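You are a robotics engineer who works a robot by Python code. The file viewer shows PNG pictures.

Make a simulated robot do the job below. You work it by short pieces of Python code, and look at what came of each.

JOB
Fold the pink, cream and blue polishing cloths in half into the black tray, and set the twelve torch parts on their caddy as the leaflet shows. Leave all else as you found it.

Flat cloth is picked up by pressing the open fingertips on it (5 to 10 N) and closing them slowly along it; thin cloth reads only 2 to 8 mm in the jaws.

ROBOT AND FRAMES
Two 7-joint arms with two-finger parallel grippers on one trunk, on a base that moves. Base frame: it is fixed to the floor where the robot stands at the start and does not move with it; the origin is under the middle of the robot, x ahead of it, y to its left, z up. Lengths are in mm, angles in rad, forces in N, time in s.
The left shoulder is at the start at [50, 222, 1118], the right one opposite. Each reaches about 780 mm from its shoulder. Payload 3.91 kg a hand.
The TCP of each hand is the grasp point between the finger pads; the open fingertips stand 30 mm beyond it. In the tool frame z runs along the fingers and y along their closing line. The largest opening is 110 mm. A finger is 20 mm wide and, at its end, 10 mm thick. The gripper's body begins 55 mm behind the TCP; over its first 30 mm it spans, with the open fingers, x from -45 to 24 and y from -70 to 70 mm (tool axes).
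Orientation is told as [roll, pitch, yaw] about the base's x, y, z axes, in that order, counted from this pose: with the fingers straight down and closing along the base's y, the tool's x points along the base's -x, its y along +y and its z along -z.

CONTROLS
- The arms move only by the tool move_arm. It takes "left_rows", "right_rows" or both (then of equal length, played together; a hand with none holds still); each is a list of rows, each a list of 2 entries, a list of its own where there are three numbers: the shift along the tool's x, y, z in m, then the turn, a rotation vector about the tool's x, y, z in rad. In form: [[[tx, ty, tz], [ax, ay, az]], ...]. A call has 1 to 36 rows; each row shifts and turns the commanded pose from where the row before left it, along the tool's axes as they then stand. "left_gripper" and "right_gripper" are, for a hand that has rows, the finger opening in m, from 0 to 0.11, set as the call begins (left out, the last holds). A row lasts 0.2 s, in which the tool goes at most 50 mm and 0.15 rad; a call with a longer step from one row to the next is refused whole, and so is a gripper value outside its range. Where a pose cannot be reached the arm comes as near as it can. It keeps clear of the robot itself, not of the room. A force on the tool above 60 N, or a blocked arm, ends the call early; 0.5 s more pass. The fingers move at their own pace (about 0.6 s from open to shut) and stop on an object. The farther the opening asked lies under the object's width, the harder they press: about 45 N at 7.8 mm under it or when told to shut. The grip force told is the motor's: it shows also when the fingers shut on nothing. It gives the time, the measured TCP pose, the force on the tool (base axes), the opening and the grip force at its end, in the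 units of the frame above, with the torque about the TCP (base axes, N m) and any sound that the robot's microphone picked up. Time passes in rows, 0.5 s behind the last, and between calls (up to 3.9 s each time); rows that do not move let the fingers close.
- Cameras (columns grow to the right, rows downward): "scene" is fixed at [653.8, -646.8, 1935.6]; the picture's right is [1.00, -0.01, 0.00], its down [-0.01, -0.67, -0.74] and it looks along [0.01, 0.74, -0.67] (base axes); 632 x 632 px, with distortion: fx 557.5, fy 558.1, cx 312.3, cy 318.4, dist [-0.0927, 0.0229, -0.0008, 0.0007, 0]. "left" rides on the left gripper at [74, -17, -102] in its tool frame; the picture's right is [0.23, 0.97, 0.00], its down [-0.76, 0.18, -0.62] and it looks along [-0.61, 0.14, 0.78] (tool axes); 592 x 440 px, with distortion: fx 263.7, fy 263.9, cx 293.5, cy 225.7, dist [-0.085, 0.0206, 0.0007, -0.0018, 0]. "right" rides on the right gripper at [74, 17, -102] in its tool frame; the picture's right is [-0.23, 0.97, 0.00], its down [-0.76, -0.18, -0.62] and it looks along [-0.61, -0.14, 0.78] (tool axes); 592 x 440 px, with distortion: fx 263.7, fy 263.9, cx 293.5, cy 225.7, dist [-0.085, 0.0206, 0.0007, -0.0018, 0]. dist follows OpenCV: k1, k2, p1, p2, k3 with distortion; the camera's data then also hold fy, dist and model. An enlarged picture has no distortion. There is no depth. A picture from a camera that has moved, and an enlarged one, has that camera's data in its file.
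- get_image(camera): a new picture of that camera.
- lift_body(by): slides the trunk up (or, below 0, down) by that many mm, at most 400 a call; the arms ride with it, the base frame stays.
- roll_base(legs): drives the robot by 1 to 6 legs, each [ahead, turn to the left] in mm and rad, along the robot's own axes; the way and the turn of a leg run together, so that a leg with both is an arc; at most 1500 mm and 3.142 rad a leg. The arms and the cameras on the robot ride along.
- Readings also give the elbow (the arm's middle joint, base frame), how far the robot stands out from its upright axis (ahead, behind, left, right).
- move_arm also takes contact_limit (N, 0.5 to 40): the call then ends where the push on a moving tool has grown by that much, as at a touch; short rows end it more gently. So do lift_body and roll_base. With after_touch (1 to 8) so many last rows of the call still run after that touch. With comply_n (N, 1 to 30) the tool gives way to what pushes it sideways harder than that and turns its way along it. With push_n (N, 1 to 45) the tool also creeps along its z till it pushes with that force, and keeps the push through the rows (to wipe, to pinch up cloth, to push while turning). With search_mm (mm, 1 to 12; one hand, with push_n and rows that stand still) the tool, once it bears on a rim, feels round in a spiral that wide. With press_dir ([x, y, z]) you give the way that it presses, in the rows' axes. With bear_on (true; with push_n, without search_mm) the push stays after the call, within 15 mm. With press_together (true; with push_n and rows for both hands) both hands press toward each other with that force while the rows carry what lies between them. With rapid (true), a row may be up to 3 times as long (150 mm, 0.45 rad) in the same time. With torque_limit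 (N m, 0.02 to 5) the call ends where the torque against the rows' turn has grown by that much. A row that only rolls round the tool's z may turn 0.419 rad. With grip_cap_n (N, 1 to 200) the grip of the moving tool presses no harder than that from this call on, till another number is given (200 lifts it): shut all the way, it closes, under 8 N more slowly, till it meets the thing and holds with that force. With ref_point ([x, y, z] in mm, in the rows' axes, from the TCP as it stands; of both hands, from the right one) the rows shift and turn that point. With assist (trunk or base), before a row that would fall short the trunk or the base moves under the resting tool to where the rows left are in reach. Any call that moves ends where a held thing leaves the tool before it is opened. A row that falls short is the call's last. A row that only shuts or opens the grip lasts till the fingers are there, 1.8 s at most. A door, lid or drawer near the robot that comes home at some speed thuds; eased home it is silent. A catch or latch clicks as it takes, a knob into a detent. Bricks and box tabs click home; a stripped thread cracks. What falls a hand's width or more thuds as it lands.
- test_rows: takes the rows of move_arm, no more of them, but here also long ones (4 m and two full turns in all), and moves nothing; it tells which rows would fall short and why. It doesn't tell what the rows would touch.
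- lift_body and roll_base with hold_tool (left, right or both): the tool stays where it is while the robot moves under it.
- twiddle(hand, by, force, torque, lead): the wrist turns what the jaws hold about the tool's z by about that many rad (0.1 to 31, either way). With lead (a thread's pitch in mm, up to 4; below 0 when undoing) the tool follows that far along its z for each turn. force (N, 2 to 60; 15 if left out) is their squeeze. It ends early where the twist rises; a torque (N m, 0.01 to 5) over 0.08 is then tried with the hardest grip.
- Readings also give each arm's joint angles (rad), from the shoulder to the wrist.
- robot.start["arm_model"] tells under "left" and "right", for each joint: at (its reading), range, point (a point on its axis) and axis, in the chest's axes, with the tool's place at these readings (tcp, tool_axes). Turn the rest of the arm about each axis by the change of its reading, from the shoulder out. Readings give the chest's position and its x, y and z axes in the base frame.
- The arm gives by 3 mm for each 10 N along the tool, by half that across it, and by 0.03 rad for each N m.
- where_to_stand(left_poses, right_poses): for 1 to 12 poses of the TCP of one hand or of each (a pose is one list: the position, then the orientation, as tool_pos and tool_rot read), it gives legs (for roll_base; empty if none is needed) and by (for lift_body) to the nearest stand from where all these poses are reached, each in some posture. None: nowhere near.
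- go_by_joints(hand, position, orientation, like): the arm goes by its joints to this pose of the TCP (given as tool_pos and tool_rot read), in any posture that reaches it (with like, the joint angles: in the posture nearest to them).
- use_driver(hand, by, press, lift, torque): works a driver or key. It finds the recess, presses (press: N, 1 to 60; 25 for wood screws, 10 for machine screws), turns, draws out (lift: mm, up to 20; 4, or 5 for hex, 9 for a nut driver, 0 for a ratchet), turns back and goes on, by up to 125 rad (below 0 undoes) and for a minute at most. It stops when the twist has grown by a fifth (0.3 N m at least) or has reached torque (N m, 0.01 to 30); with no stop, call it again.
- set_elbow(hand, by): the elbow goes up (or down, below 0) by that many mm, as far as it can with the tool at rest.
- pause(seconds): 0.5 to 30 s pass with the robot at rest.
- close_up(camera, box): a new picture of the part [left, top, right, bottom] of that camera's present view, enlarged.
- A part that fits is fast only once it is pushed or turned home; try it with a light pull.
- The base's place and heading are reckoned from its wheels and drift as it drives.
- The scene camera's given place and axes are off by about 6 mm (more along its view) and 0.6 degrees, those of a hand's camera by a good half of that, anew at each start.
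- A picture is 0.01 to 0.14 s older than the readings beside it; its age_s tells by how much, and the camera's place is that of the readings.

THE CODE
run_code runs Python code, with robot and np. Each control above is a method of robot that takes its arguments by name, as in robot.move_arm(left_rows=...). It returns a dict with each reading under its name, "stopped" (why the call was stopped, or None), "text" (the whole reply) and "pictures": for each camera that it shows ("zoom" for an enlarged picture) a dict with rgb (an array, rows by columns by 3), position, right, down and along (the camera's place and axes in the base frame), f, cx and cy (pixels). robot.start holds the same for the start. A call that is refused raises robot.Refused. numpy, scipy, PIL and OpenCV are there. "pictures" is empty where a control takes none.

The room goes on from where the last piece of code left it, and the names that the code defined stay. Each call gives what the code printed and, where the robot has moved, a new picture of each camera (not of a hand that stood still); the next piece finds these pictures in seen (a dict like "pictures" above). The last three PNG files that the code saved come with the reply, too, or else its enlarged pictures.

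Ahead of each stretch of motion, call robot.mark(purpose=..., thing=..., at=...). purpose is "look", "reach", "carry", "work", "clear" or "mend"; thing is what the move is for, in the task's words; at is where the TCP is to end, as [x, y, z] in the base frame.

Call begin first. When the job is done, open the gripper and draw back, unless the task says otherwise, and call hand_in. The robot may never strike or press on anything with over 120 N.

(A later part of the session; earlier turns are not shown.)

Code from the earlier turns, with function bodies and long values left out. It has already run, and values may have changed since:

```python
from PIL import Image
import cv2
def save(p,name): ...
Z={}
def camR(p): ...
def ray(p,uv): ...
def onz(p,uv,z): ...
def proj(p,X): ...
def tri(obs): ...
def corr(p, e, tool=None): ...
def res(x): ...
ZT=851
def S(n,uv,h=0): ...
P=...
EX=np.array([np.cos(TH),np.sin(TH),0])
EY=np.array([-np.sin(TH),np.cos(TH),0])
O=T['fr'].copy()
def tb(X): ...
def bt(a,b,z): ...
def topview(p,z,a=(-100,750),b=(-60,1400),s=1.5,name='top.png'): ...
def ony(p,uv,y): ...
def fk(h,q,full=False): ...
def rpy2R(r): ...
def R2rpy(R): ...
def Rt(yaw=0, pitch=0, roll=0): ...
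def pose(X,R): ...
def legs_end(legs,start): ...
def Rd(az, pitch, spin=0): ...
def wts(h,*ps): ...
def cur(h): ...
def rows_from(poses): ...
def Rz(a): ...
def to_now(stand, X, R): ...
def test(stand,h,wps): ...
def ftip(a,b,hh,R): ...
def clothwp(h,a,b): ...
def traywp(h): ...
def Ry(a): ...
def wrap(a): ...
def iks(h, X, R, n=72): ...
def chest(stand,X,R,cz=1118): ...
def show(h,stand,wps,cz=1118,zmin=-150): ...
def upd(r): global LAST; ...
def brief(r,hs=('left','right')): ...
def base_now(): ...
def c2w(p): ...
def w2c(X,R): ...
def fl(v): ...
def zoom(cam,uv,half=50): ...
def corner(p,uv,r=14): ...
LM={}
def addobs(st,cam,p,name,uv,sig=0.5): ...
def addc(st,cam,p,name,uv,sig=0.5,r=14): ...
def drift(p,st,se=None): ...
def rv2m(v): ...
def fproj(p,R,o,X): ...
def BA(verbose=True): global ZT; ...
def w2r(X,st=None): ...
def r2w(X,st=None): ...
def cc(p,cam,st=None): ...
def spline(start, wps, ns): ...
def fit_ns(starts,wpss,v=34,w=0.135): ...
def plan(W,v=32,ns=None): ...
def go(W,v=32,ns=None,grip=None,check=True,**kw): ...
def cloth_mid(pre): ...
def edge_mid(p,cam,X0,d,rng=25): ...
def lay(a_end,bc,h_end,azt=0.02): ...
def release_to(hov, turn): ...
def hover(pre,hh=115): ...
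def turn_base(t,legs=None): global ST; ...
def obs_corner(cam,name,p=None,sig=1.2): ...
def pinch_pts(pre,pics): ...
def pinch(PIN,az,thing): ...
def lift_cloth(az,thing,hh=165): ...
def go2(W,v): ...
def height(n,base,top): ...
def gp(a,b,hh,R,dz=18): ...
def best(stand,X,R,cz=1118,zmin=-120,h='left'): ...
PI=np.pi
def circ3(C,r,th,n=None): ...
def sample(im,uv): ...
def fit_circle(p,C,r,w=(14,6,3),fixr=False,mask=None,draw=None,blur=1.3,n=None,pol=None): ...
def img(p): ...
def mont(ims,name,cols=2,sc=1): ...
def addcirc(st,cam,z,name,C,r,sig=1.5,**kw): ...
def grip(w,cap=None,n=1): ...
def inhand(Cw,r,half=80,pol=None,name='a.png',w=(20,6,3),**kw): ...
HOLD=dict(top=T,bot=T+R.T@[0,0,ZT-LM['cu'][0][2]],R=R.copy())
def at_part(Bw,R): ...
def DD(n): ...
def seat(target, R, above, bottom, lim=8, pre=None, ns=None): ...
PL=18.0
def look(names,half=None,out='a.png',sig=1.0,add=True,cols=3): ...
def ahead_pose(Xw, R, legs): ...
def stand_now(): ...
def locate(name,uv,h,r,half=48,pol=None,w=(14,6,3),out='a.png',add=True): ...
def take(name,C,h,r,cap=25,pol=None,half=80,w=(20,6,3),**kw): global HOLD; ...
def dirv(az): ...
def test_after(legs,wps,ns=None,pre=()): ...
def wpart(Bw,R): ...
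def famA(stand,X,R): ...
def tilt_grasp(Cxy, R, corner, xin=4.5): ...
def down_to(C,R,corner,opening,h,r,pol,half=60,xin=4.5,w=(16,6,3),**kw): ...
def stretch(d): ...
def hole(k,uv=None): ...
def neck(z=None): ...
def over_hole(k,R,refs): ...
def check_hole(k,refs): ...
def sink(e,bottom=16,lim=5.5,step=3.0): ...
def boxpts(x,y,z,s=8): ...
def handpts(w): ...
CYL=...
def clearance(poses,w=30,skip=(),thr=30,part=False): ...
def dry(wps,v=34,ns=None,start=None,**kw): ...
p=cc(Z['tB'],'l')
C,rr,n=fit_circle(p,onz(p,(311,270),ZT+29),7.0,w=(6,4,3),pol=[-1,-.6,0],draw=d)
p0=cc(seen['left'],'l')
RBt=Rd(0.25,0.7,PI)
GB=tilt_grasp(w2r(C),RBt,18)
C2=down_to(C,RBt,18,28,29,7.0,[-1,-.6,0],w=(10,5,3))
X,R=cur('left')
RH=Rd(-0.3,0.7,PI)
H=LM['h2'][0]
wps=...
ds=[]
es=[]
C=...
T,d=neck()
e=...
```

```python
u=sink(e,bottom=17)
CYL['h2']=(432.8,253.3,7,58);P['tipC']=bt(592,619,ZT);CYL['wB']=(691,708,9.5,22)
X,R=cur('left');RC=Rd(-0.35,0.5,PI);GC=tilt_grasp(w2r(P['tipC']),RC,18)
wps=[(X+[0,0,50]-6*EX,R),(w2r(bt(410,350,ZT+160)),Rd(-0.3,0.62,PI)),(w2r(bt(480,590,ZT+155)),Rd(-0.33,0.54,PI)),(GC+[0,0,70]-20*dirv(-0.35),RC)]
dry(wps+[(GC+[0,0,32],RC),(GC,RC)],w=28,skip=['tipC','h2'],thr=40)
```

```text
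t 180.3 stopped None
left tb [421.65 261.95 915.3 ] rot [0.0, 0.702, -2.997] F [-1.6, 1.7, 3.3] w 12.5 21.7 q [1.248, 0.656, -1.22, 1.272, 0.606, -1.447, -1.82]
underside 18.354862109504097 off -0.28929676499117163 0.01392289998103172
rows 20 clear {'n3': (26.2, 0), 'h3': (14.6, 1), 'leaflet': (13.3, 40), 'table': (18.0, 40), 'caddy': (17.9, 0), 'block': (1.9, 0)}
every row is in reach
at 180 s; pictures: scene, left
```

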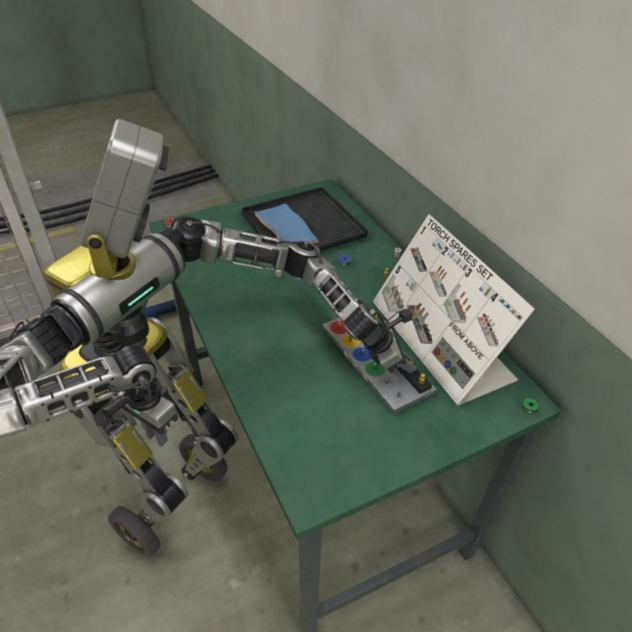

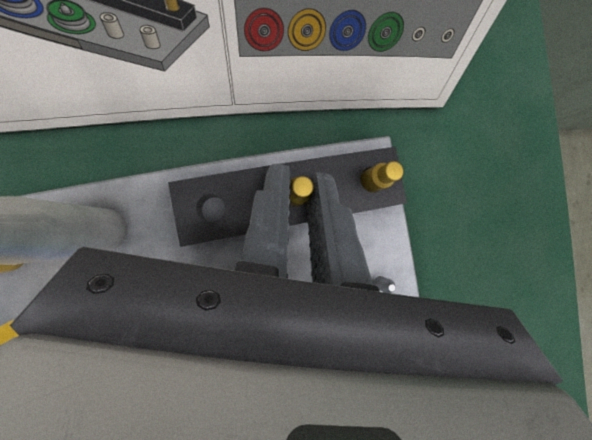

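```python
for pit in(0.45,0.55,0.65,0.72):
    s=''
    for a_ in(-0.7,-0.5,-0.3,0,0.3):
        R_=Rd(a_,pit,PI);G=tilt_grasp(w2r(P['tipC']),R_,18);c=clearance([(G,R_),(G+[0,0,40],R_)],w=28,thr=99)
        G=tilt_grasp(w2r(LM['h1'][0]),R_,36);c2=clearance([(G,R_)],w=26,thr=99);s+=f" | {a_}: leaf {c['leaflet'][0]} n3 {c2['n3'][0]} h2 {c2['h2'][0]}"
    print(pit,s)
for a_ in(-0.5,-0.7):
    RC=Rd(a_,0.62,PI);GC=tilt_grasp(w2r(P['tipC']),RC,18)
    wps=[(X+[0,0,50]-6*EX,R),(w2r(bt(410,350,ZT+160)),Rd(-0.3,0.66,PI)),(w2r(bt(480,590,ZT+155)),Rd(a_,0.62,PI)),(GC+[0,0,70]-20*dirv(a_),RC)]
    dry(wps+[(GC+[0,0,32],RC),(GC,RC)],w=28,skip=['tipC','h2'],thr=40)
    print(best(stand_now(),r2w(GC),RC))
```

```text
0.45  | -0.7: leaf 32.3 n3 4.9 h2 15.6 | -0.5: leaf 19.2 n3 9.4 h2 14.3 | -0.3: leaf 7.4 n3 15.1 h2 14.6 | 0: leaf 1.0 n3 19.4 h2 13.5 | 0.3: leaf 0.2 n3 23.9 h2 11.9
0.55  | -0.7: leaf 40.1 n3 2.0 h2 16.3 | -0.5: leaf 26.5 n3 9.3 h2 14.7 | -0.3: leaf 13.3 n3 15.1 h2 15.4 | 0: leaf 0.8 n3 20.4 h2 13.9 | 0.3: leaf 0.1 n3 24.7 h2 11.9
0.65  | -0.7: leaf 47.4 n3 1.4 h2 17.0 | -0.5: leaf 33.4 n3 9.3 h2 15.2 | -0.3: leaf 19.6 n3 15.1 h2 15.6 | 0: leaf 1.5 n3 22.1 h2 14.5 | 0.3: leaf 0.1 n3 25.6 h2 11.9
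0.72  | -0.7: leaf 52.1 n3 1.4 h2 17.6 | -0.5: leaf 37.9 n3 9.3 h2 15.6 | -0.3: leaf 23.7 n3 15.1 h2 15.7 | 0: leaf 2.9 n3 23.6 h2 15.0 | 0.3: leaf 0.1 n3 26.3 h2 11.9
rows 20 clear {'n3': (26.2, 0), 'h3': (14.6, 1), 'leaflet': (31.4, 40), 'table': (18.0, 40), 'caddy': (17.9, 0), 'block': (1.9, 0)}
every row is in reach
 | m0.69 [ 1.63  0.29  1.84  1.47 -1.02 -1.13  1.71] ez11 | m0.87 [ 1.    1.7  -1.3   1.47 -1.74  0.7   0.46] ez15
rows 21 clear {'n3': (26.2, 0), 'h3': (14.6, 1), 'table': (18.0, 42), 'caddy': (17.9, 0), 'block': (1.9, 0)}
left hand would fall short: row 18 (row 18: joint 7 at its end (1 is at the shoulder); short by 22.0 mm and 0.0 rad; another posture of the arm reaches the last pose; with assist the robot looks for a place from which the rows are in reach)
 | m0.72 [ 1.59  0.36  1.81  1.39 -1.   -1.28  1.56] ez2 | m0.87 [-0.28  1.16  0.59  1.39 -1.98  1.14 -0.06] ez-110
at 180 s; pictures: scene
```

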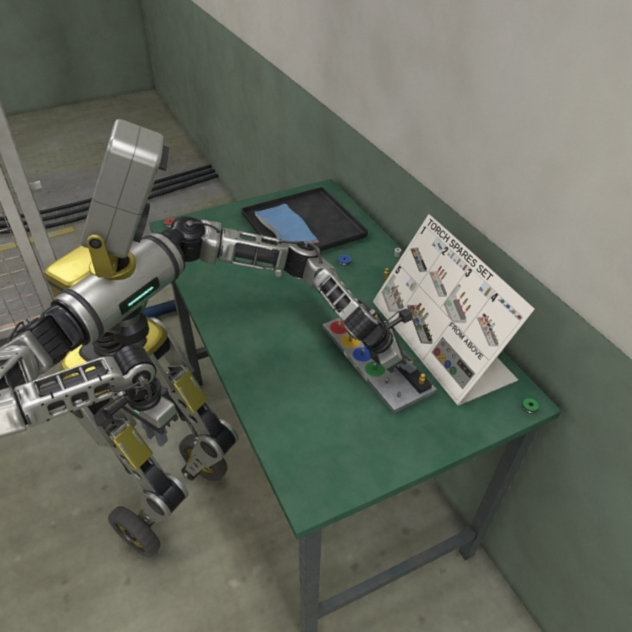

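```python
def let_go(w,up=1.2):
    X,R=cur('left');r=upd(robot.move_arm(left_rows=rows_from([(X,R),(X+[0,0,up],R)]),left_gripper=w/1000));brief(r,['left'])
RC=Rd(-0.45,0.65,PI);GC=tilt_grasp(w2r(P['tipC']),RC,18)
wps=[(X+[0,0,50]-6*EX,R),(w2r(bt(410,350,ZT+160)),Rd(-0.3,0.66,PI)),(w2r(bt(480,590,ZT+155)),Rd(-0.4,0.65,PI)),(GC+[0,0,70]-20*dirv(-0.45),RC)]
robot.mark(purpose='clear',thing='brass tip',at=fl(wps[0][0]))
let_go(27)
robot.mark(purpose='reach',thing='brass tip beside the leaflet',at=fl(GC))
r=go({'left':wps},v=[22,36,40,32])
p0=cc(robot.get_image(camera='left')['pictures']['left'],'l');uv=proj(p0,P['tipC']+[0,0,35]);Z['tC']=zoom('left',uv,48);print(uv)
def find_tip(z):
    p=cc(z,'l');a=np.asarray(z['rgb']).astype(float);m=((a[...,0]-a[...,2]>45)&(a[...,0]>a[...,1])).astype(np.uint8)
    n,lab,st_,cen=cv2.connectedComponentsWithStats(m);k=1+np.argmax(st_[1:,4]);C=onz(p,cen[k],ZT+20);C[2]=ZT+29
    d=img(p);C,rr,n=fit_circle(p,C,7.0,w=(10,5,3),pol=[-1,-.6,0],draw=d);print(tb(C),rr,n);Image.fromarray(d).save('b.png');return C
C=find_tip(Z['tC'])
```

```text
t 181.0 stopped None
left tb [421.47 262.04 914.9 ] rot [0.0, 0.702, -2.998] F [-1.2, 1.7, 1.2] w 26.5 0.1 q [1.248, 0.656, -1.22, 1.274, 0.606, -1.447, -1.82]
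t 184.9 stopped None
left tb [564.12 637.28 969.6 ] rot [-0.009, 0.646, 3.133] F [-1.4, 0.0, -0.1] w 26.5 0.0 q [1.133, 1.808, -1.234, 1.63, 1.339, -0.902, -2.592]
[289.96 172.9 ]
[591.15 618.45 879.07] 7.012907995091043 94
at 185 s; pictures: scene, left, b.png
```

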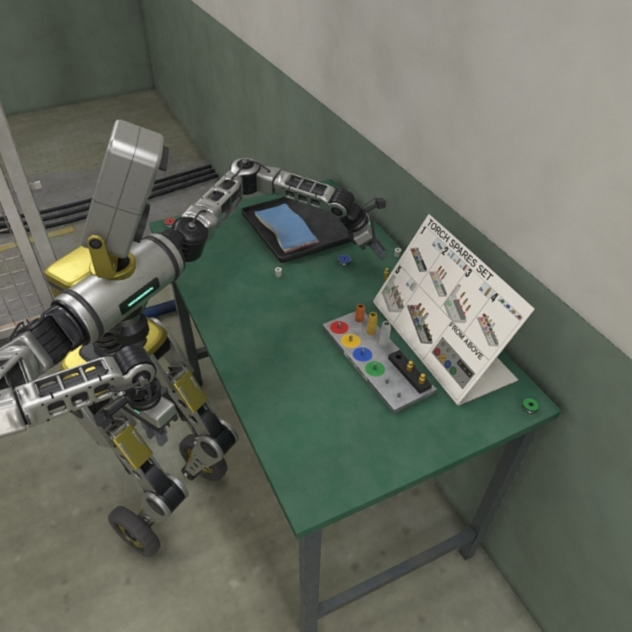

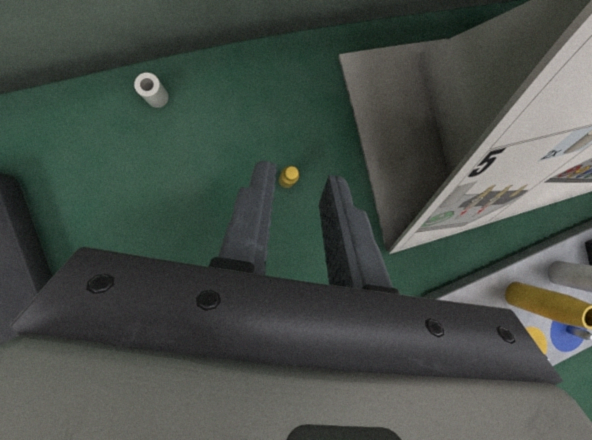

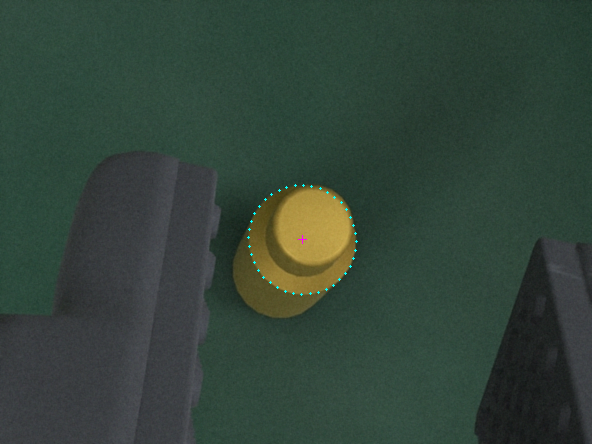

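```python
p0=cc(seen['left'],'l');A_=tb(onz(p0,(389,252),ZT));print('leaflet corner',A_,tb(onz(p0,(339,54),ZT)))
for uv in[(480,133),(585,8)]:
    o,v=ray(p0,uv);t=(A_[1]-(o-O)@EY)/(v@EY);print(tb(o+t*v)-[0,0,ZT])
print('wB',tb(onz(p0,(147,84),ZT+22)));Z['wB27']=zoom('left',(150,88),48)
if A_[1]<556:
    C2=down_to(C,RC,18,28,29,7.0,[-1,-.6,0],w=(10,5,3))
    if C2 is not None:
        take('tipC',C2,29,7.0,cap=25,pol=[-1,-.6,0],half=60,w=(10,5,3),fixr=True)
        T,d=neck();HOLD['top']=T;HOLD['bot']=T+HOLD['R'].T@[0,0,-29];HOLD['bot'][1]=HOLD['top'][1]=0.2;CYL.pop('tipC')
        X,R=cur('left');RH=Rd(0.0,0.65,PI);H=LM['h1'][0]
        wps=[(X+[0,0,55]-12*EX+6*EY,R),at_part(bt(480,580,ZT+118),Rd(-0.35,0.65,PI)),at_part(bt(405,370,ZT+125),Rd(-0.1,0.65,PI)),at_part(np.r_[H[:2],ZT+70]-32*dirv(0)-4*EY,RH)]
        dry(wps+[at_part(np.r_[H[:2],ZT+39],RH),at_part(np.r_[H[:2],ZT+18],RH)],w=14,part=True)
```

```text
leaflet corner [499.74 540.32 850.07] [693.51 538.27 850.07]
[576.93 540.32 129.31]
[601.05 540.32 174.47]
wB [690.24 707.4  872.07]
t 186.5 stopped None
left tb [582.26 628.63 898.5 ] rot [0.002, 0.647, 3.142] F [-0.4, 0.0, -0.8] w 26.5 0.0 q [1.04, 1.703, -1.346, 1.504, 1.297, -0.696, -2.541]
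in tool [-1.5   0.44 23.21] moved [-0.19  0.1   0.  ] r 7.01 86
t 188.5 stopped None
left tb [581.91 628.13 898.3 ] rot [0.0, 0.654, 3.135] F [-0.7, 1.0, -1.5] w 12.5 23.3 q [1.037, 1.705, -1.349, 1.51, 1.293, -0.684, -2.541]
in tool [-1.45  0.18 23.12] r 7.00 50
[-19.09   0.18  46.13]
shoulder by neck [-1.19  0.47 23.32] r 4.59 67
rows 19 clear {'n3': (24.1, 28), 'h2': (20.1, 38), 'leaflet': (29.8, 0), 'table': (0.0, 0), 'caddy': (0.0, 38), 'block': (0.0, 37)}
every row is in reach
at 189 s; pictures: scene, left, a.png
```

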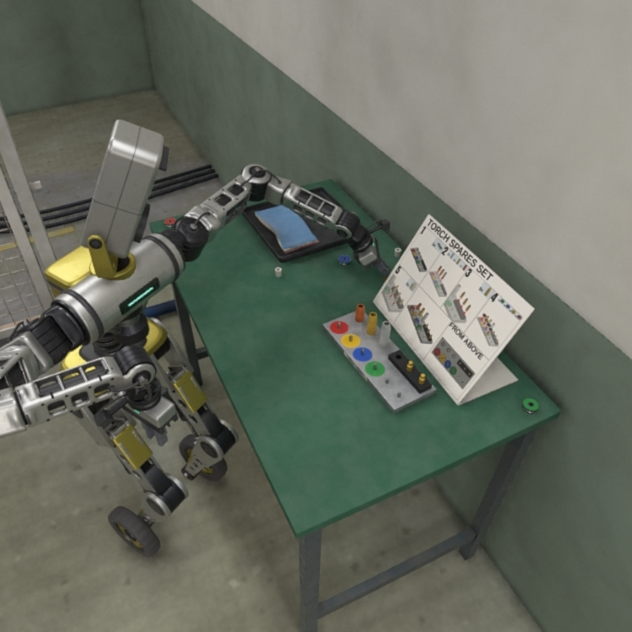

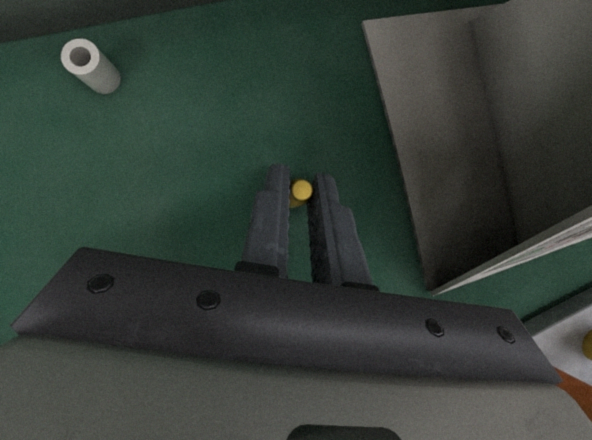

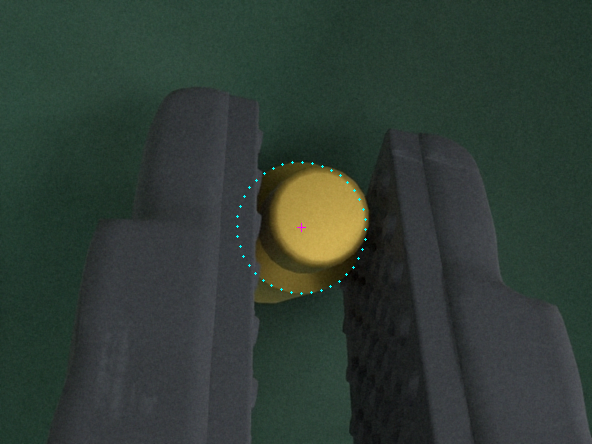

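```python
Z['wB28']=zoom('left',(90,66),48)
HOLD['top']=np.array([-1.35,0.2,23.2]);HOLD['bot']=HOLD['top']+HOLD['R'].T@[0,0,-29]
robot.mark(purpose='carry',thing='brass tip',at=fl(at_part(np.r_[H[:2],ZT+PL],RH)[0]))
r=go({'left':wps},v=[22,34,38,24])
C,d0,z=hole('h1');e0=C-LM['h1'][0]
T,d=neck();mont([d0,d],'b.png',2,0.7)
if np.linalg.norm(e0)<2:
    r=go({'left':[at_part(np.r_[C[:2],ZT+38.5],RH)]},v=14)
    X,Rn=cur('left');B=r2w(X+Rn@HOLD['bot']);e=C-B;e[2]=0;print('hole minus part',e@EX,e@EY,B[2]-ZT)
    save(zoom('left',(300,195),48),'a.png')
```

```text
t 192.4 stopped None
left tb [388.21 302.17 969.8 ] rot [0.005, 0.642, -2.698] F [-0.9, 2.7, -0.9] w 12.5 23.2 q [1.318, 0.667, -1.162, 1.417, 0.672, -1.824, -1.58]
h1 d [-0.06 -0.05] r 7.75 92
shoulder by neck [-1.19  0.38 23.32] r 4.62 73
t 193.8 stopped None
left tb [420.8  305.01 936.7 ] rot [0.0, 0.654, -2.693] F [-1.5, 1.6, -1.0] w 12.5 23.1 q [1.272, 0.681, -1.182, 1.319, 0.635, -1.702, -1.614]
hole minus part -0.6317569055367818 0.047923224767854565 38.39337658566751
at 194 s; pictures: scene, left, b.png, a.png
```

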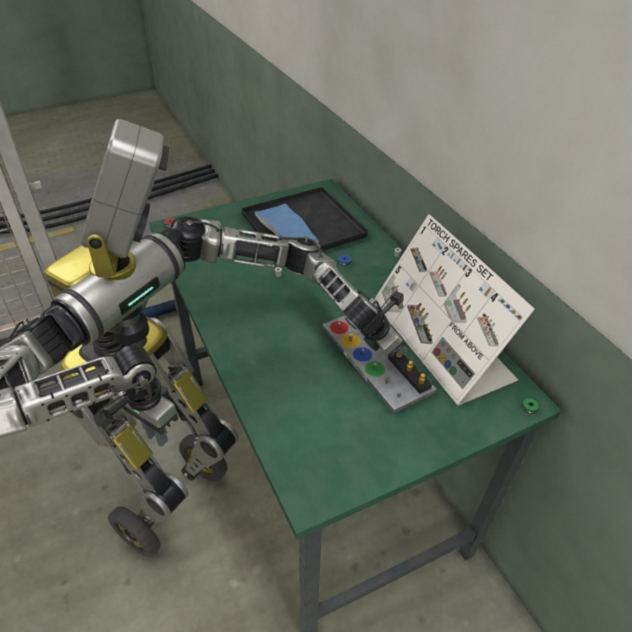

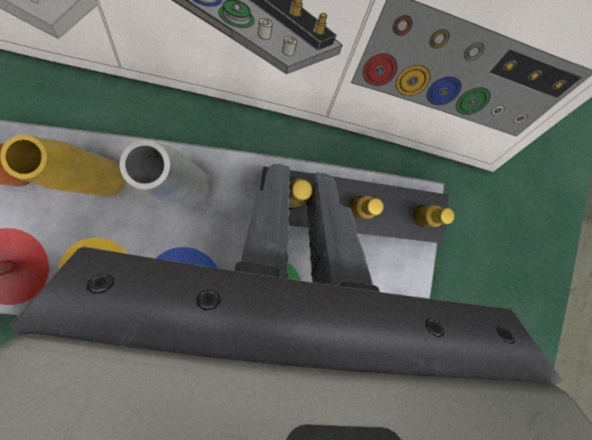

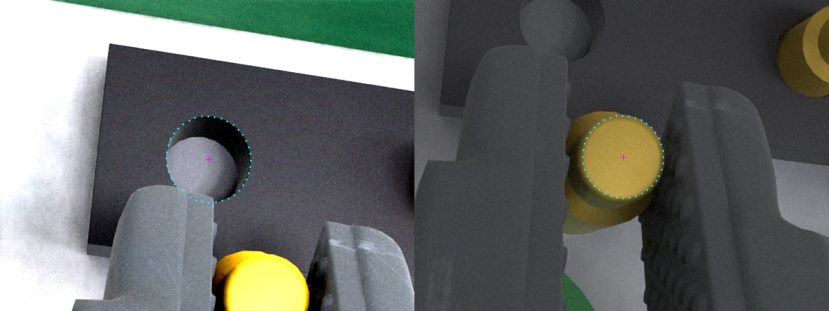

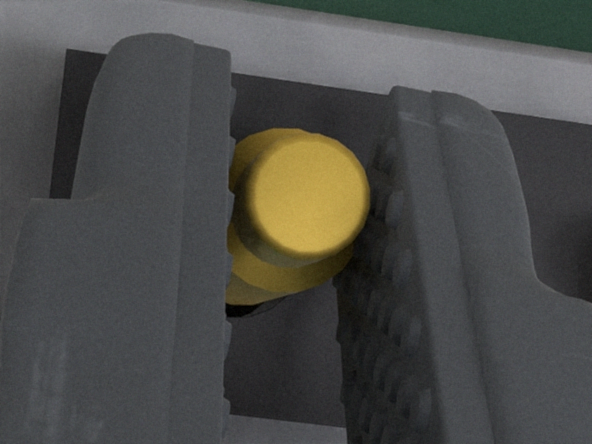

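```python
u=sink(e,bottom=17)
CYL['h1']=(429.8,301.2,7,58)
P['blue']=bt(519,751,ZT);RB=Rd(0.55,0,PI);X,R=cur('left');G=w2r(P['blue'])
wps=[(X+[0,0,55]-10*EX,R),(w2r(bt(400,400,ZT+160)),Rd(0.15,0.45,PI)),(w2r(bt(470,650,ZT+150)),Rd(0.4,0.15,PI)),(np.r_[G[:2],ZT+30+62]-15*dirv(0.55),RB)]
dry(wps+[(np.r_[G[:2],ZT+32],RB)],w=28,skip=['blue','h1'],thr=40)
for k in('d_blue','d_yellow','d_red'):
  for a_ in(-0.9,-0.7,0.55,0.7,0.9):
    R_=Rd(a_,0,PI);print(k,a_,clearance([(np.r_[w2r(LM[k][0])[:2],ZT+50],R_)],w=50,thr=30,skip=[]))
```

```text
t 195.9 stopped None
left tb [419.69 304.77 916.5 ] rot [0.002, 0.654, -2.691] F [-2.1, 0.6, 0.7] w 12.5 23.8 q [1.237, 0.675, -1.19, 1.311, 0.62, -1.669, -1.59]
underside 18.19376740745281 off -0.4822123828814466 -0.3558153736950761
rows 20 clear {'n3': (19.3, 7), 'h2': (13.3, 0), 'table': (2.0, 40), 'caddy': (18.5, 0), 'block': (2.5, 0)}
every row is in reach
d_blue -0.9 {'n2': (21.8, 0), 'n3': (7.3, 0), 'table': (20.0, 0), 'caddy': (2.0, 0)}
d_blue -0.7 {'n2': (21.8, 0), 'n3': (13.9, 0), 'table': (20.0, 0), 'caddy': (2.0, 0)}
d_blue 0.55 {'n3': (23.8, 0), 'table': (20.0, 0), 'caddy': (2.0, 0), 'block': (25.8, 0)}
d_blue 0.7 {'n3': (18.8, 0), 'table': (20.0, 0), 'caddy': (2.0, 0), 'block': (24.6, 0)}
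d_blue 0.9 {'n3': (11.1, 0), 'table': (20.0, 0), 'caddy': (2.0, 0), 'block': (25.8, 0)}
d_yellow -0.9 {'n2': (17.4, 0), 'table': (20.0, 0), 'caddy': (2.0, 0)}
d_yellow -0.7 {'n2': (24.1, 0), 'table': (20.0, 0), 'caddy': (2.0, 0)}
d_yellow 0.55 {'n3': (7.4, 0), 'table': (20.0, 0), 'caddy': (2.0, 0)}
d_yellow 0.7 {'n2': (27.3, 0), 'n3': (8.3, 0), 'table': (20.0, 0), 'caddy': (2.0, 0)}
d_yellow 0.9 {'n2': (22.7, 0), 'n3': (9.5, 0), 'table': (20.0, 0), 'caddy': (2.0, 0)}
d_red -0.9 {'n1': (17.4, 0), 'table': (20.0, 0), 'caddy': (2.0, 0)}
d_red -0.7 {'n1': (25.9, 0), 'table': (20.0, 0), 'caddy': (2.0, 0)}
d_red 0.55 {'n2': (21.1, 0), 'table': (20.0, 0), 'caddy': (2.0, 0)}
d_red 0.7 {'n2': (21.4, 0), 'table': (20.0, 0), 'caddy': (2.0, 0)}
d_red 0.9 {'n1': (22.9, 0), 'n2': (21.9, 0), 'table': (20.0, 0), 'caddy': (2.0, 0)}
at 196 s; pictures: scene, left
```

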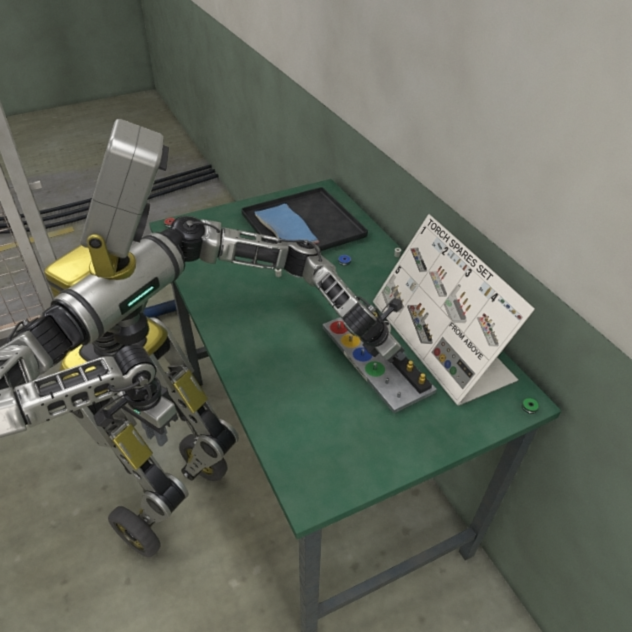

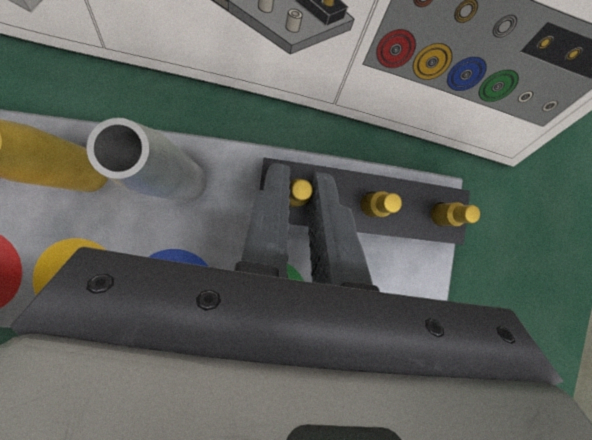

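```python
robot.mark(purpose='clear',thing='brass tip',at=fl(wps[0][0]))
let_go(26)
wps[0]=(wps[0][0]+[0,0,10],wps[0][1])
robot.mark(purpose='reach',thing='blue roller',at=fl(np.r_[G[:2],ZT+32]))
r=go({'left':wps},v=[22,34,40,32])
p0=cc(robot.get_image(camera='left')['pictures']['left'],'l');uv=proj(p0,P['blue']+[0,0,12]);Z['rb']=zoom('left',uv,56);save(Z['rb'],'a.png')
save(zoom('scene',(398,360),50),'c.png')
```

```text
t 196.5 stopped None
left tb [419.33 304.72 916.1 ] rot [0.0, 0.656, -2.693] F [-1.5, 0.7, -0.8] w 25.4 0.0 q [1.236, 0.675, -1.19, 1.312, 0.618, -1.669, -1.59]
t 200.8 stopped None
left tb [508.34 747.98 943.4 ] rot [0.0, 0.0, -2.141] F [0.5, 1.8, 0.0] w 25.4 0.0 q [1.234, 1.806, -1.29, 1.361, 1.656, -1.539, -1.984]
at 201 s; pictures: scene, left, a.png, c.png
```

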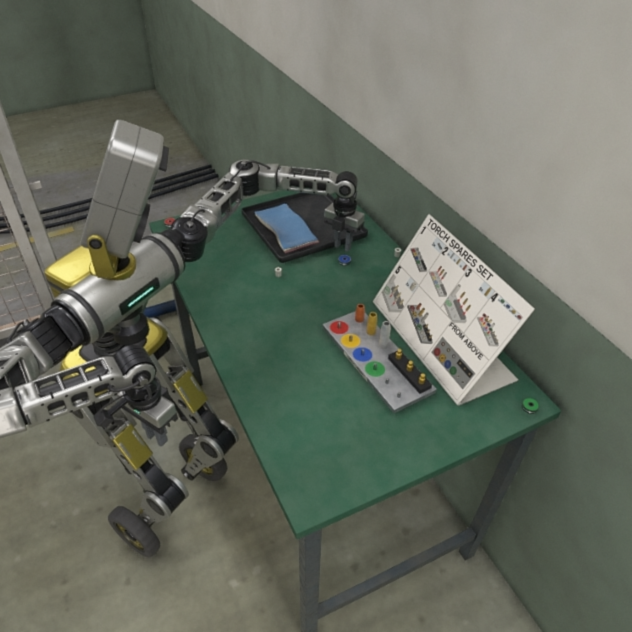

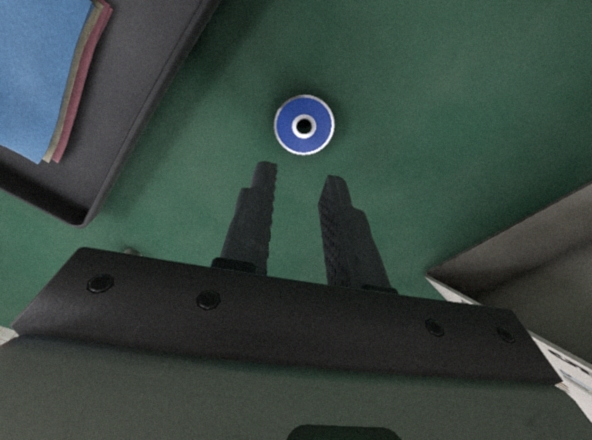

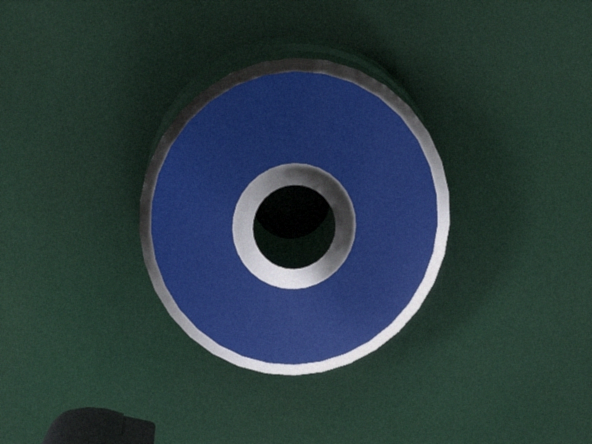

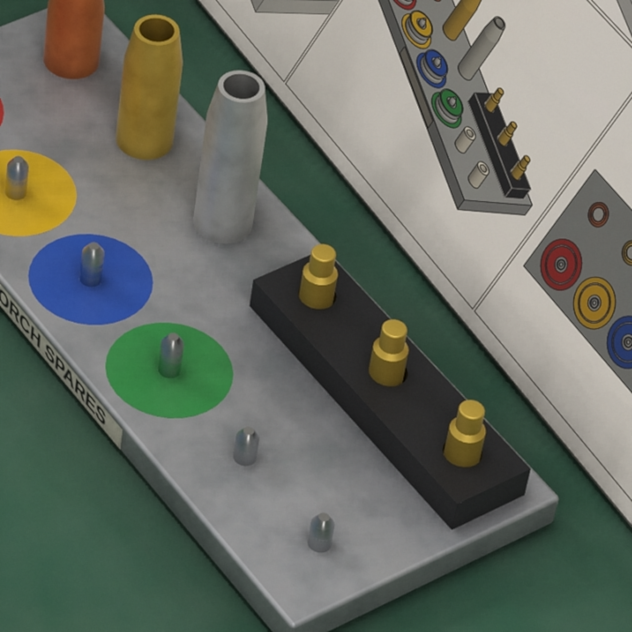

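```python
p=cc(Z['rb'],'l');d=img(p);C,rb_,n=fit_circle(p,onz(p,(294,227),ZT+12),5.3,w=(8,4,3),pol=[1,1,1],draw=d);print(tb(C),rb_,n)
Co,ro,n=fit_circle(p,C,18.6,w=(8,4,3),pol=[.5,0,-1],draw=d);print(tb(Co),ro,n);Image.fromarray(d).save('b.png')
def down_vert(C,R,tip,opening,r,pol,half=70,w=(16,6,3),**kw):
    G=np.r_[(w2r(C)-0.2*R[:,1])[:2],ZT+30+tip];X,_=cur('left')
    rr=go({'left':[(G+[0,0,min(34,X[2]-G[2]-10)],R),(G,R)]},ns=[3,4],grip=opening)
    if not rr or rr['stopped']:return None
    p0=cc(robot.get_image(camera='left')['pictures']['left'],'l');z=zoom('left',proj(p0,C),half);p=cc(z,'l');d=img(p)
    C2,r2,n=fit_circle(p,C,r,w=w,pol=pol,draw=d,**kw);X,R=cur('left');print('in tool',R.T@(w2r(C2)-X),'moved',tb(C2)-tb(C),'r %.2f'%r2,n);Image.fromarray(d).save('a.png');return C2,p
C2,p2=down_vert(C,RB,2,58,rb_,[1,1,1],w=(12,5,3))
print(tri([(p,proj(p,C)),(p2,proj(p2,C2))])[0][2]-ZT)
```

```text
[518.99 751.24 862.07] 5.28584857951955 120
[518.9  751.   862.07] 18.754686811699035 67
t 202.5 stopped None
left tb [520.99 755.46 881.6 ] rot [0.0, 0.0, -2.152] F [0.8, 1.2, 0.4] w 57.5 0.1 q [1.168, 1.754, -1.438, 1.267, 1.723, -1.342, -2.058]
in tool [ 0.43  0.21 19.53] moved [0.18 0.3  0.  ] r 5.27 120
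10.87369402249658
at 203 s; pictures: scene, left, b.png, a.png
```

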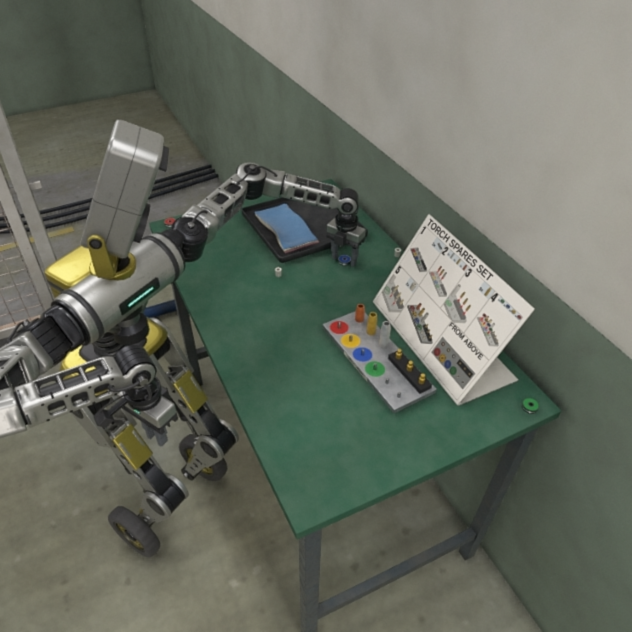

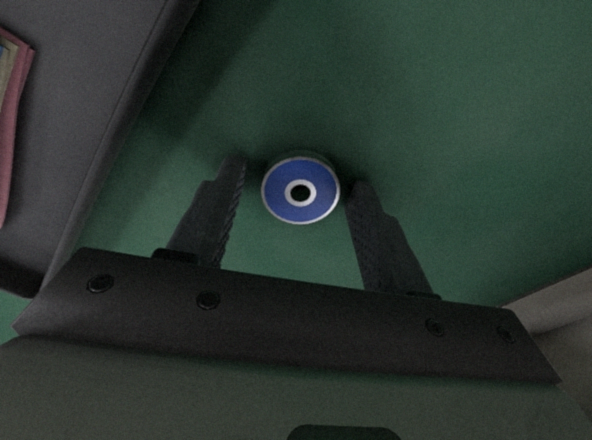

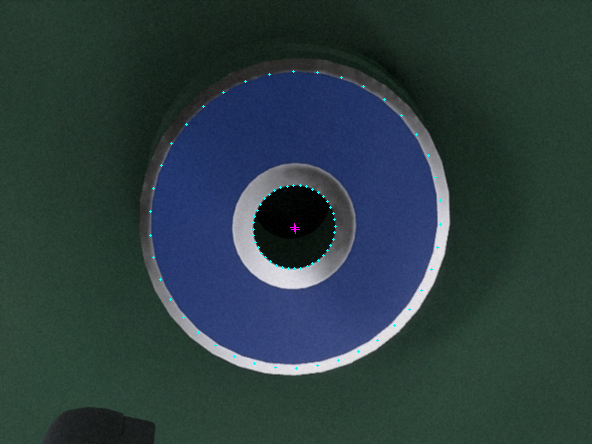

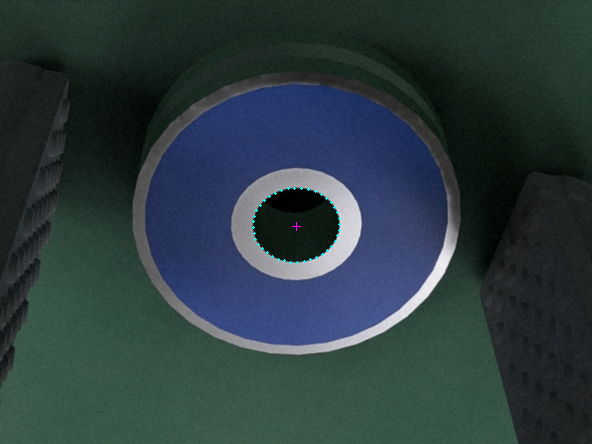

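```python
take('blue',C2,12,5.28,cap=25,pol=[1,1,1],half=60,w=(10,5,3));HOLD['ro']=20;CYL.pop('blue')
X,R=cur('left');RP=Rd(0.55,0,PI);N=LM['d_blue'][0]
wps=[(X+[0,0,45]-5*EX,R),at_part(bt(355,550,ZT+75),RP),at_part(np.r_[N[:2],ZT+60]-36*dirv(0.1),RP)]
dry(wps+[at_part(np.r_[N[:2],ZT+43],RP),at_part(np.r_[N[:2],ZT+18],RP)],w=42,part=True)
robot.mark(purpose='carry',thing='blue roller',at=fl(at_part(np.r_[N[:2],ZT+PL],RP)[0]))
r=go({'left':wps},v=[20,34,32])
look(['d_blue','d_green','d_yellow'],out='b.png',add=False)
```

```text
t 204.7 stopped None
left tb [521.04 755.33 881.7 ] rot [-0.002, 0.0, -2.152] F [1.0, 1.3, 0.4] w 38.6 21.2 q [1.168, 1.754, -1.438, 1.267, 1.721, -1.342, -2.058]
in tool [ 0.36 -0.35 19.63] r 5.28 120
[ 0.36 -0.33 31.63]
rows 19 clear {'n3': (24.0, 38), 'table': (0.0, 0), 'caddy': (0.0, 38), 'block': (28.9, 38)}
every row is in reach
t 208.8 stopped None
left tb [327.   360.61 941.8 ] rot [-0.002, 0.0, -2.143] F [-0.5, -0.4, -1.7] w 38.6 22.1 q [1.368, 0.888, -1.229, 1.501, 1.431, -1.745, -0.972]
d_blue d [-0.2   0.16] r 25.91 120 
d_green d [-0.14  0.34] r 25.91 118 
d_yellow d [-0.31  0.18] r 25.88 85
at 209 s; pictures: scene, left, a.png, b.png
```

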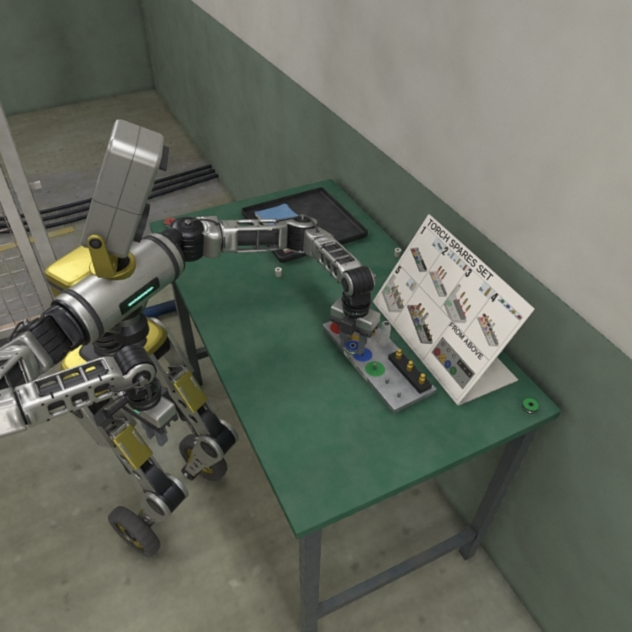

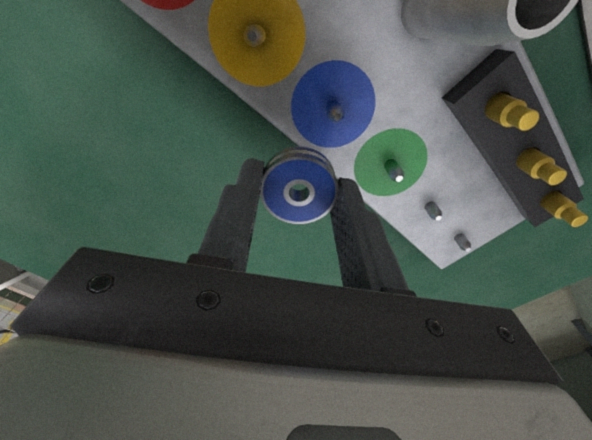

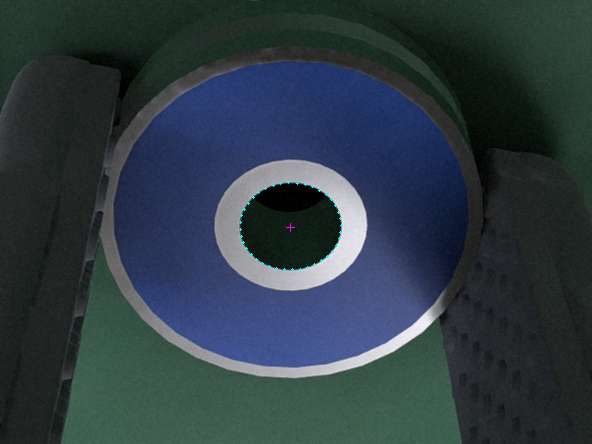

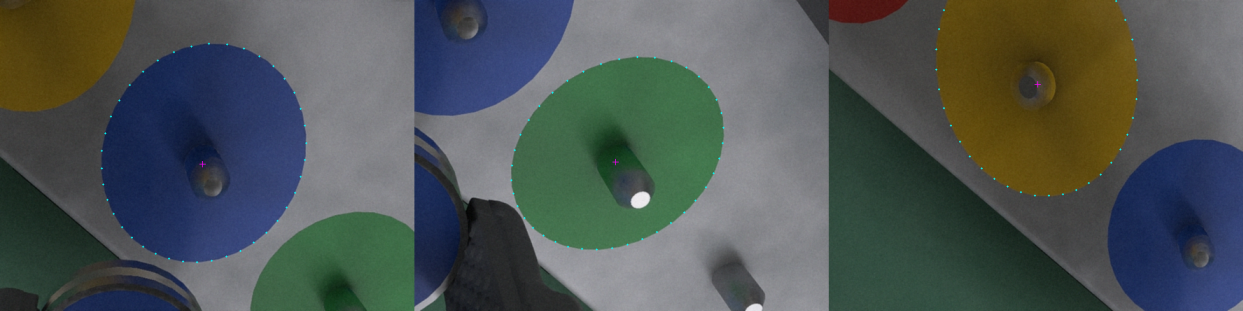

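```python
look(['d_blue','d_green','s1','s2'],out='b.png');BA()
def put(target,R,above,bottom=16,lim=6,step=4):
    r=go({'left':[at_part(np.r_[target[:2],ZT+above],R)]},v=16)
    if not r or r['stopped']:return
    X,Rn=cur('left');e=target-r2w(X+Rn@HOLD['bot']);e[2]=0;print('peg minus part',e@EX,e@EY)
    return sink(e,bottom=bottom,lim=lim,step=step)
u=put(LM['d_blue'][0],RP,43,bottom=16.5)
save(zoom('left',(300,190),60),'a.png')
```

```text
d_blue d [-0.22  0.16] r 25.91 120 
d_green d [-0.14  0.34] r 25.92 118 
s1 d [ 0.15 -0.48] r 2.11 120 
s2 d [ 0.29 -0.8 ] r 2.09 120 
ZT 850.2025966365591 SE {8: array([-2.6 , -3.45, -0.36]), 9: array([-0., -0.,  0.]), 10: array([-1.2 , -2.53, -0.2 ])}
[[ 3.34 -0.23  4.87 -0.87  0.35 -0.36]
 [-2.2  -0.26  8.17 -0.03 -0.2   0.25]
 [ 1.47  2.24 -3.96  0.    0.07  0.12]]
rms 0.47136773847448665 []
t 209.8 stopped None
left tb [361.99 365.2  924.9 ] rot [0.002, 0.002, -2.154] F [-0.1, 0.2, -0.3] w 38.6 21.8 q [1.344, 0.901, -1.234, 1.393, 1.401, -1.7, -1.103]
peg minus part 0.0626573750726977 -0.02155237533341628
t 211.6 stopped None
left tb [361.45 365.01 899.8 ] rot [0.0, 0.0, -2.15] F [-0.2, -0.1, 2.9] w 38.6 21.3 q [1.297, 0.897, -1.241, 1.386, 1.382, -1.648, -1.103]
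underside 17.96917574798863 off -0.6851714284538329 -0.14305790336771107
at 212 s; pictures: scene, left, b.png, a.png
```

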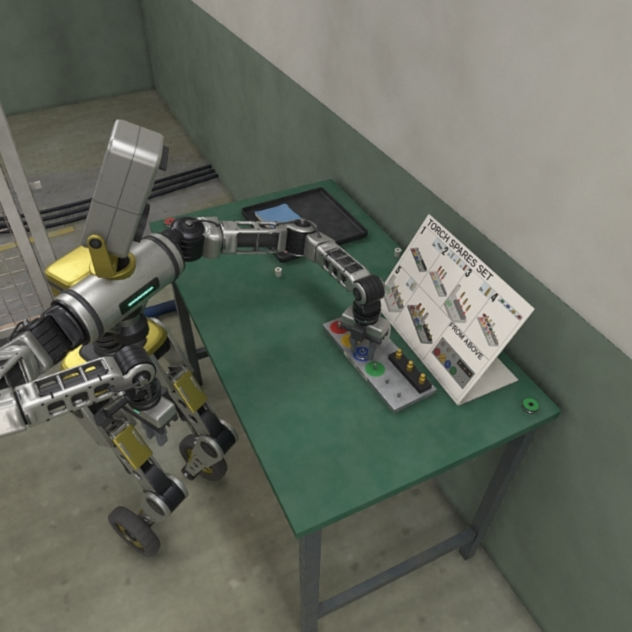

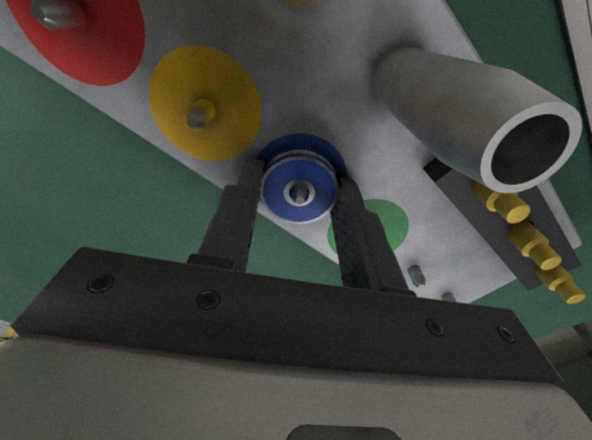

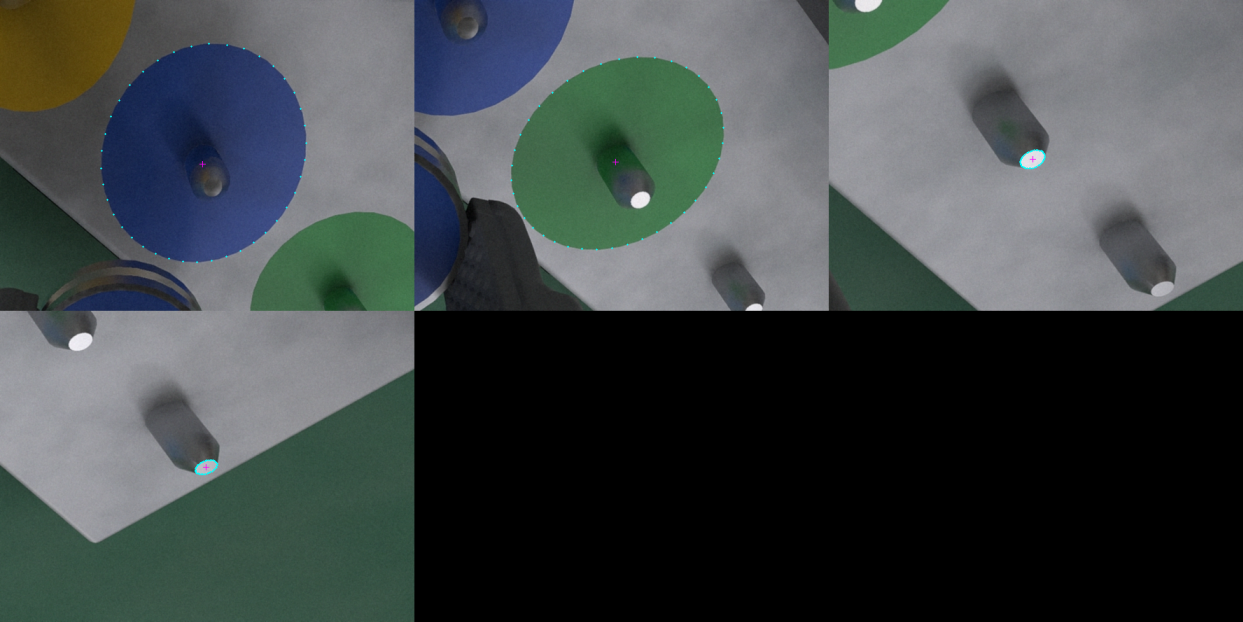

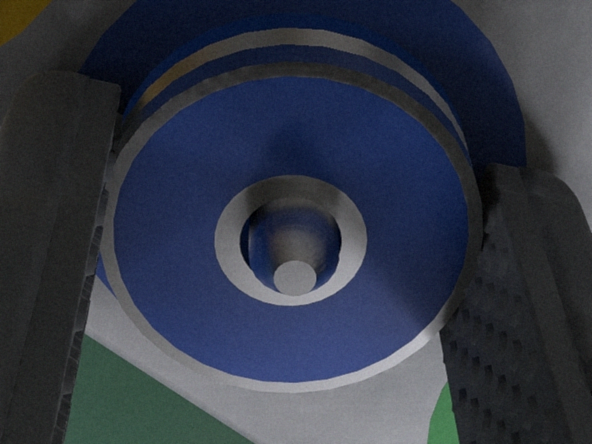

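```python
CYL['rblue']=(359.3,361.6,20,30)
s=stand_now();legs=[[0,float(-0.35-s[2])]];P['red']=bt(75,1207,ZT);RR=Rd(1.6,0,PI);X,R=cur('left')
hv=ahead_pose(P['red']+[0,0,30+72]-12*dirv(1.6),RR,legs);print(tb(hv[0]))
wps=[(X+[0,0,55]-5*EX,R),(w2r(bt(335,520,ZT+125)),Rd(0.65,0,PI)),hv]
dry(wps,w=52,skip=['rblue'])
print(test_after(legs,[(P['red']+[0,0,102],RR),(P['red']+[0,0,32],RR),(bt(200,900,ZT+110),Rd(1.1,0,PI)),(bt(320,478,ZT+92),Rd(0.6,0,PI)),(bt(353,478,ZT+48),Rd(0.6,0,PI)),(bt(340,490,ZT+105),Rd(0.6,0,PI)),(bt(171,1121,ZT+100),Rd(1.3,0,PI)),(bt(171,1121,ZT+32),Rd(1.3,0,PI))],pre=wps[:2]))
robot.mark(purpose='clear',thing='blue roller',at=fl(wps[0][0]))
let_go(52)
robot.mark(purpose='reach',thing='red roller',at=fl(P['red']+[0,0,32]))
r=go({'left':wps},v=[22,34,40])
if r and not r['stopped']:
    r=turn_base(0,legs);brief(r,['left'])
    p0=cc(robot.get_image(camera='left')['pictures']['left'],'l');uv=proj(p0,P['red']+[0,0,12]);Z['rr']=zoom('left',uv,56);save(Z['rr'],'a.png')
```

```text
[373.62 901.26 952.2 ]
rows 19 clear {'n3': (24.9, 0), 'table': (19.6, 0), 'caddy': (1.6, 0), 'block': (25.7, 0)}
every row is in reach
every row is in reach
t 212.2 stopped None
left tb [361.41 364.92 898.6 ] rot [0.0, 0.0, -2.15] F [-0.3, 0.6, 0.6] w 51.6 0.0 q [1.293, 0.897, -1.241, 1.386, 1.381, -1.646, -1.103]
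t 216.3 stopped None
left tb [373.58 901.9  952.2 ] rot [0.004, -0.002, -1.786] F [-0.7, 1.6, 0.7] w 51.6 0.1 q [1.391, 2.447, -1.496, 1.796, 1.698, -1.499, -1.843]
stopped None stand 11 [-188.85  634.01    0.  ] heading -0.35410336792409147
t 218.6 stopped None
left tb [  77.45 1196.71  952.4 ] rot [0.003, -0.002, -1.1] F [-1.2, 0.5, 0.6] w 51.6 0.0 q [1.391, 2.447, -1.496, 1.798, 1.698, -1.497, -1.843]
at 219 s; pictures: scene, right, left, a.png
```

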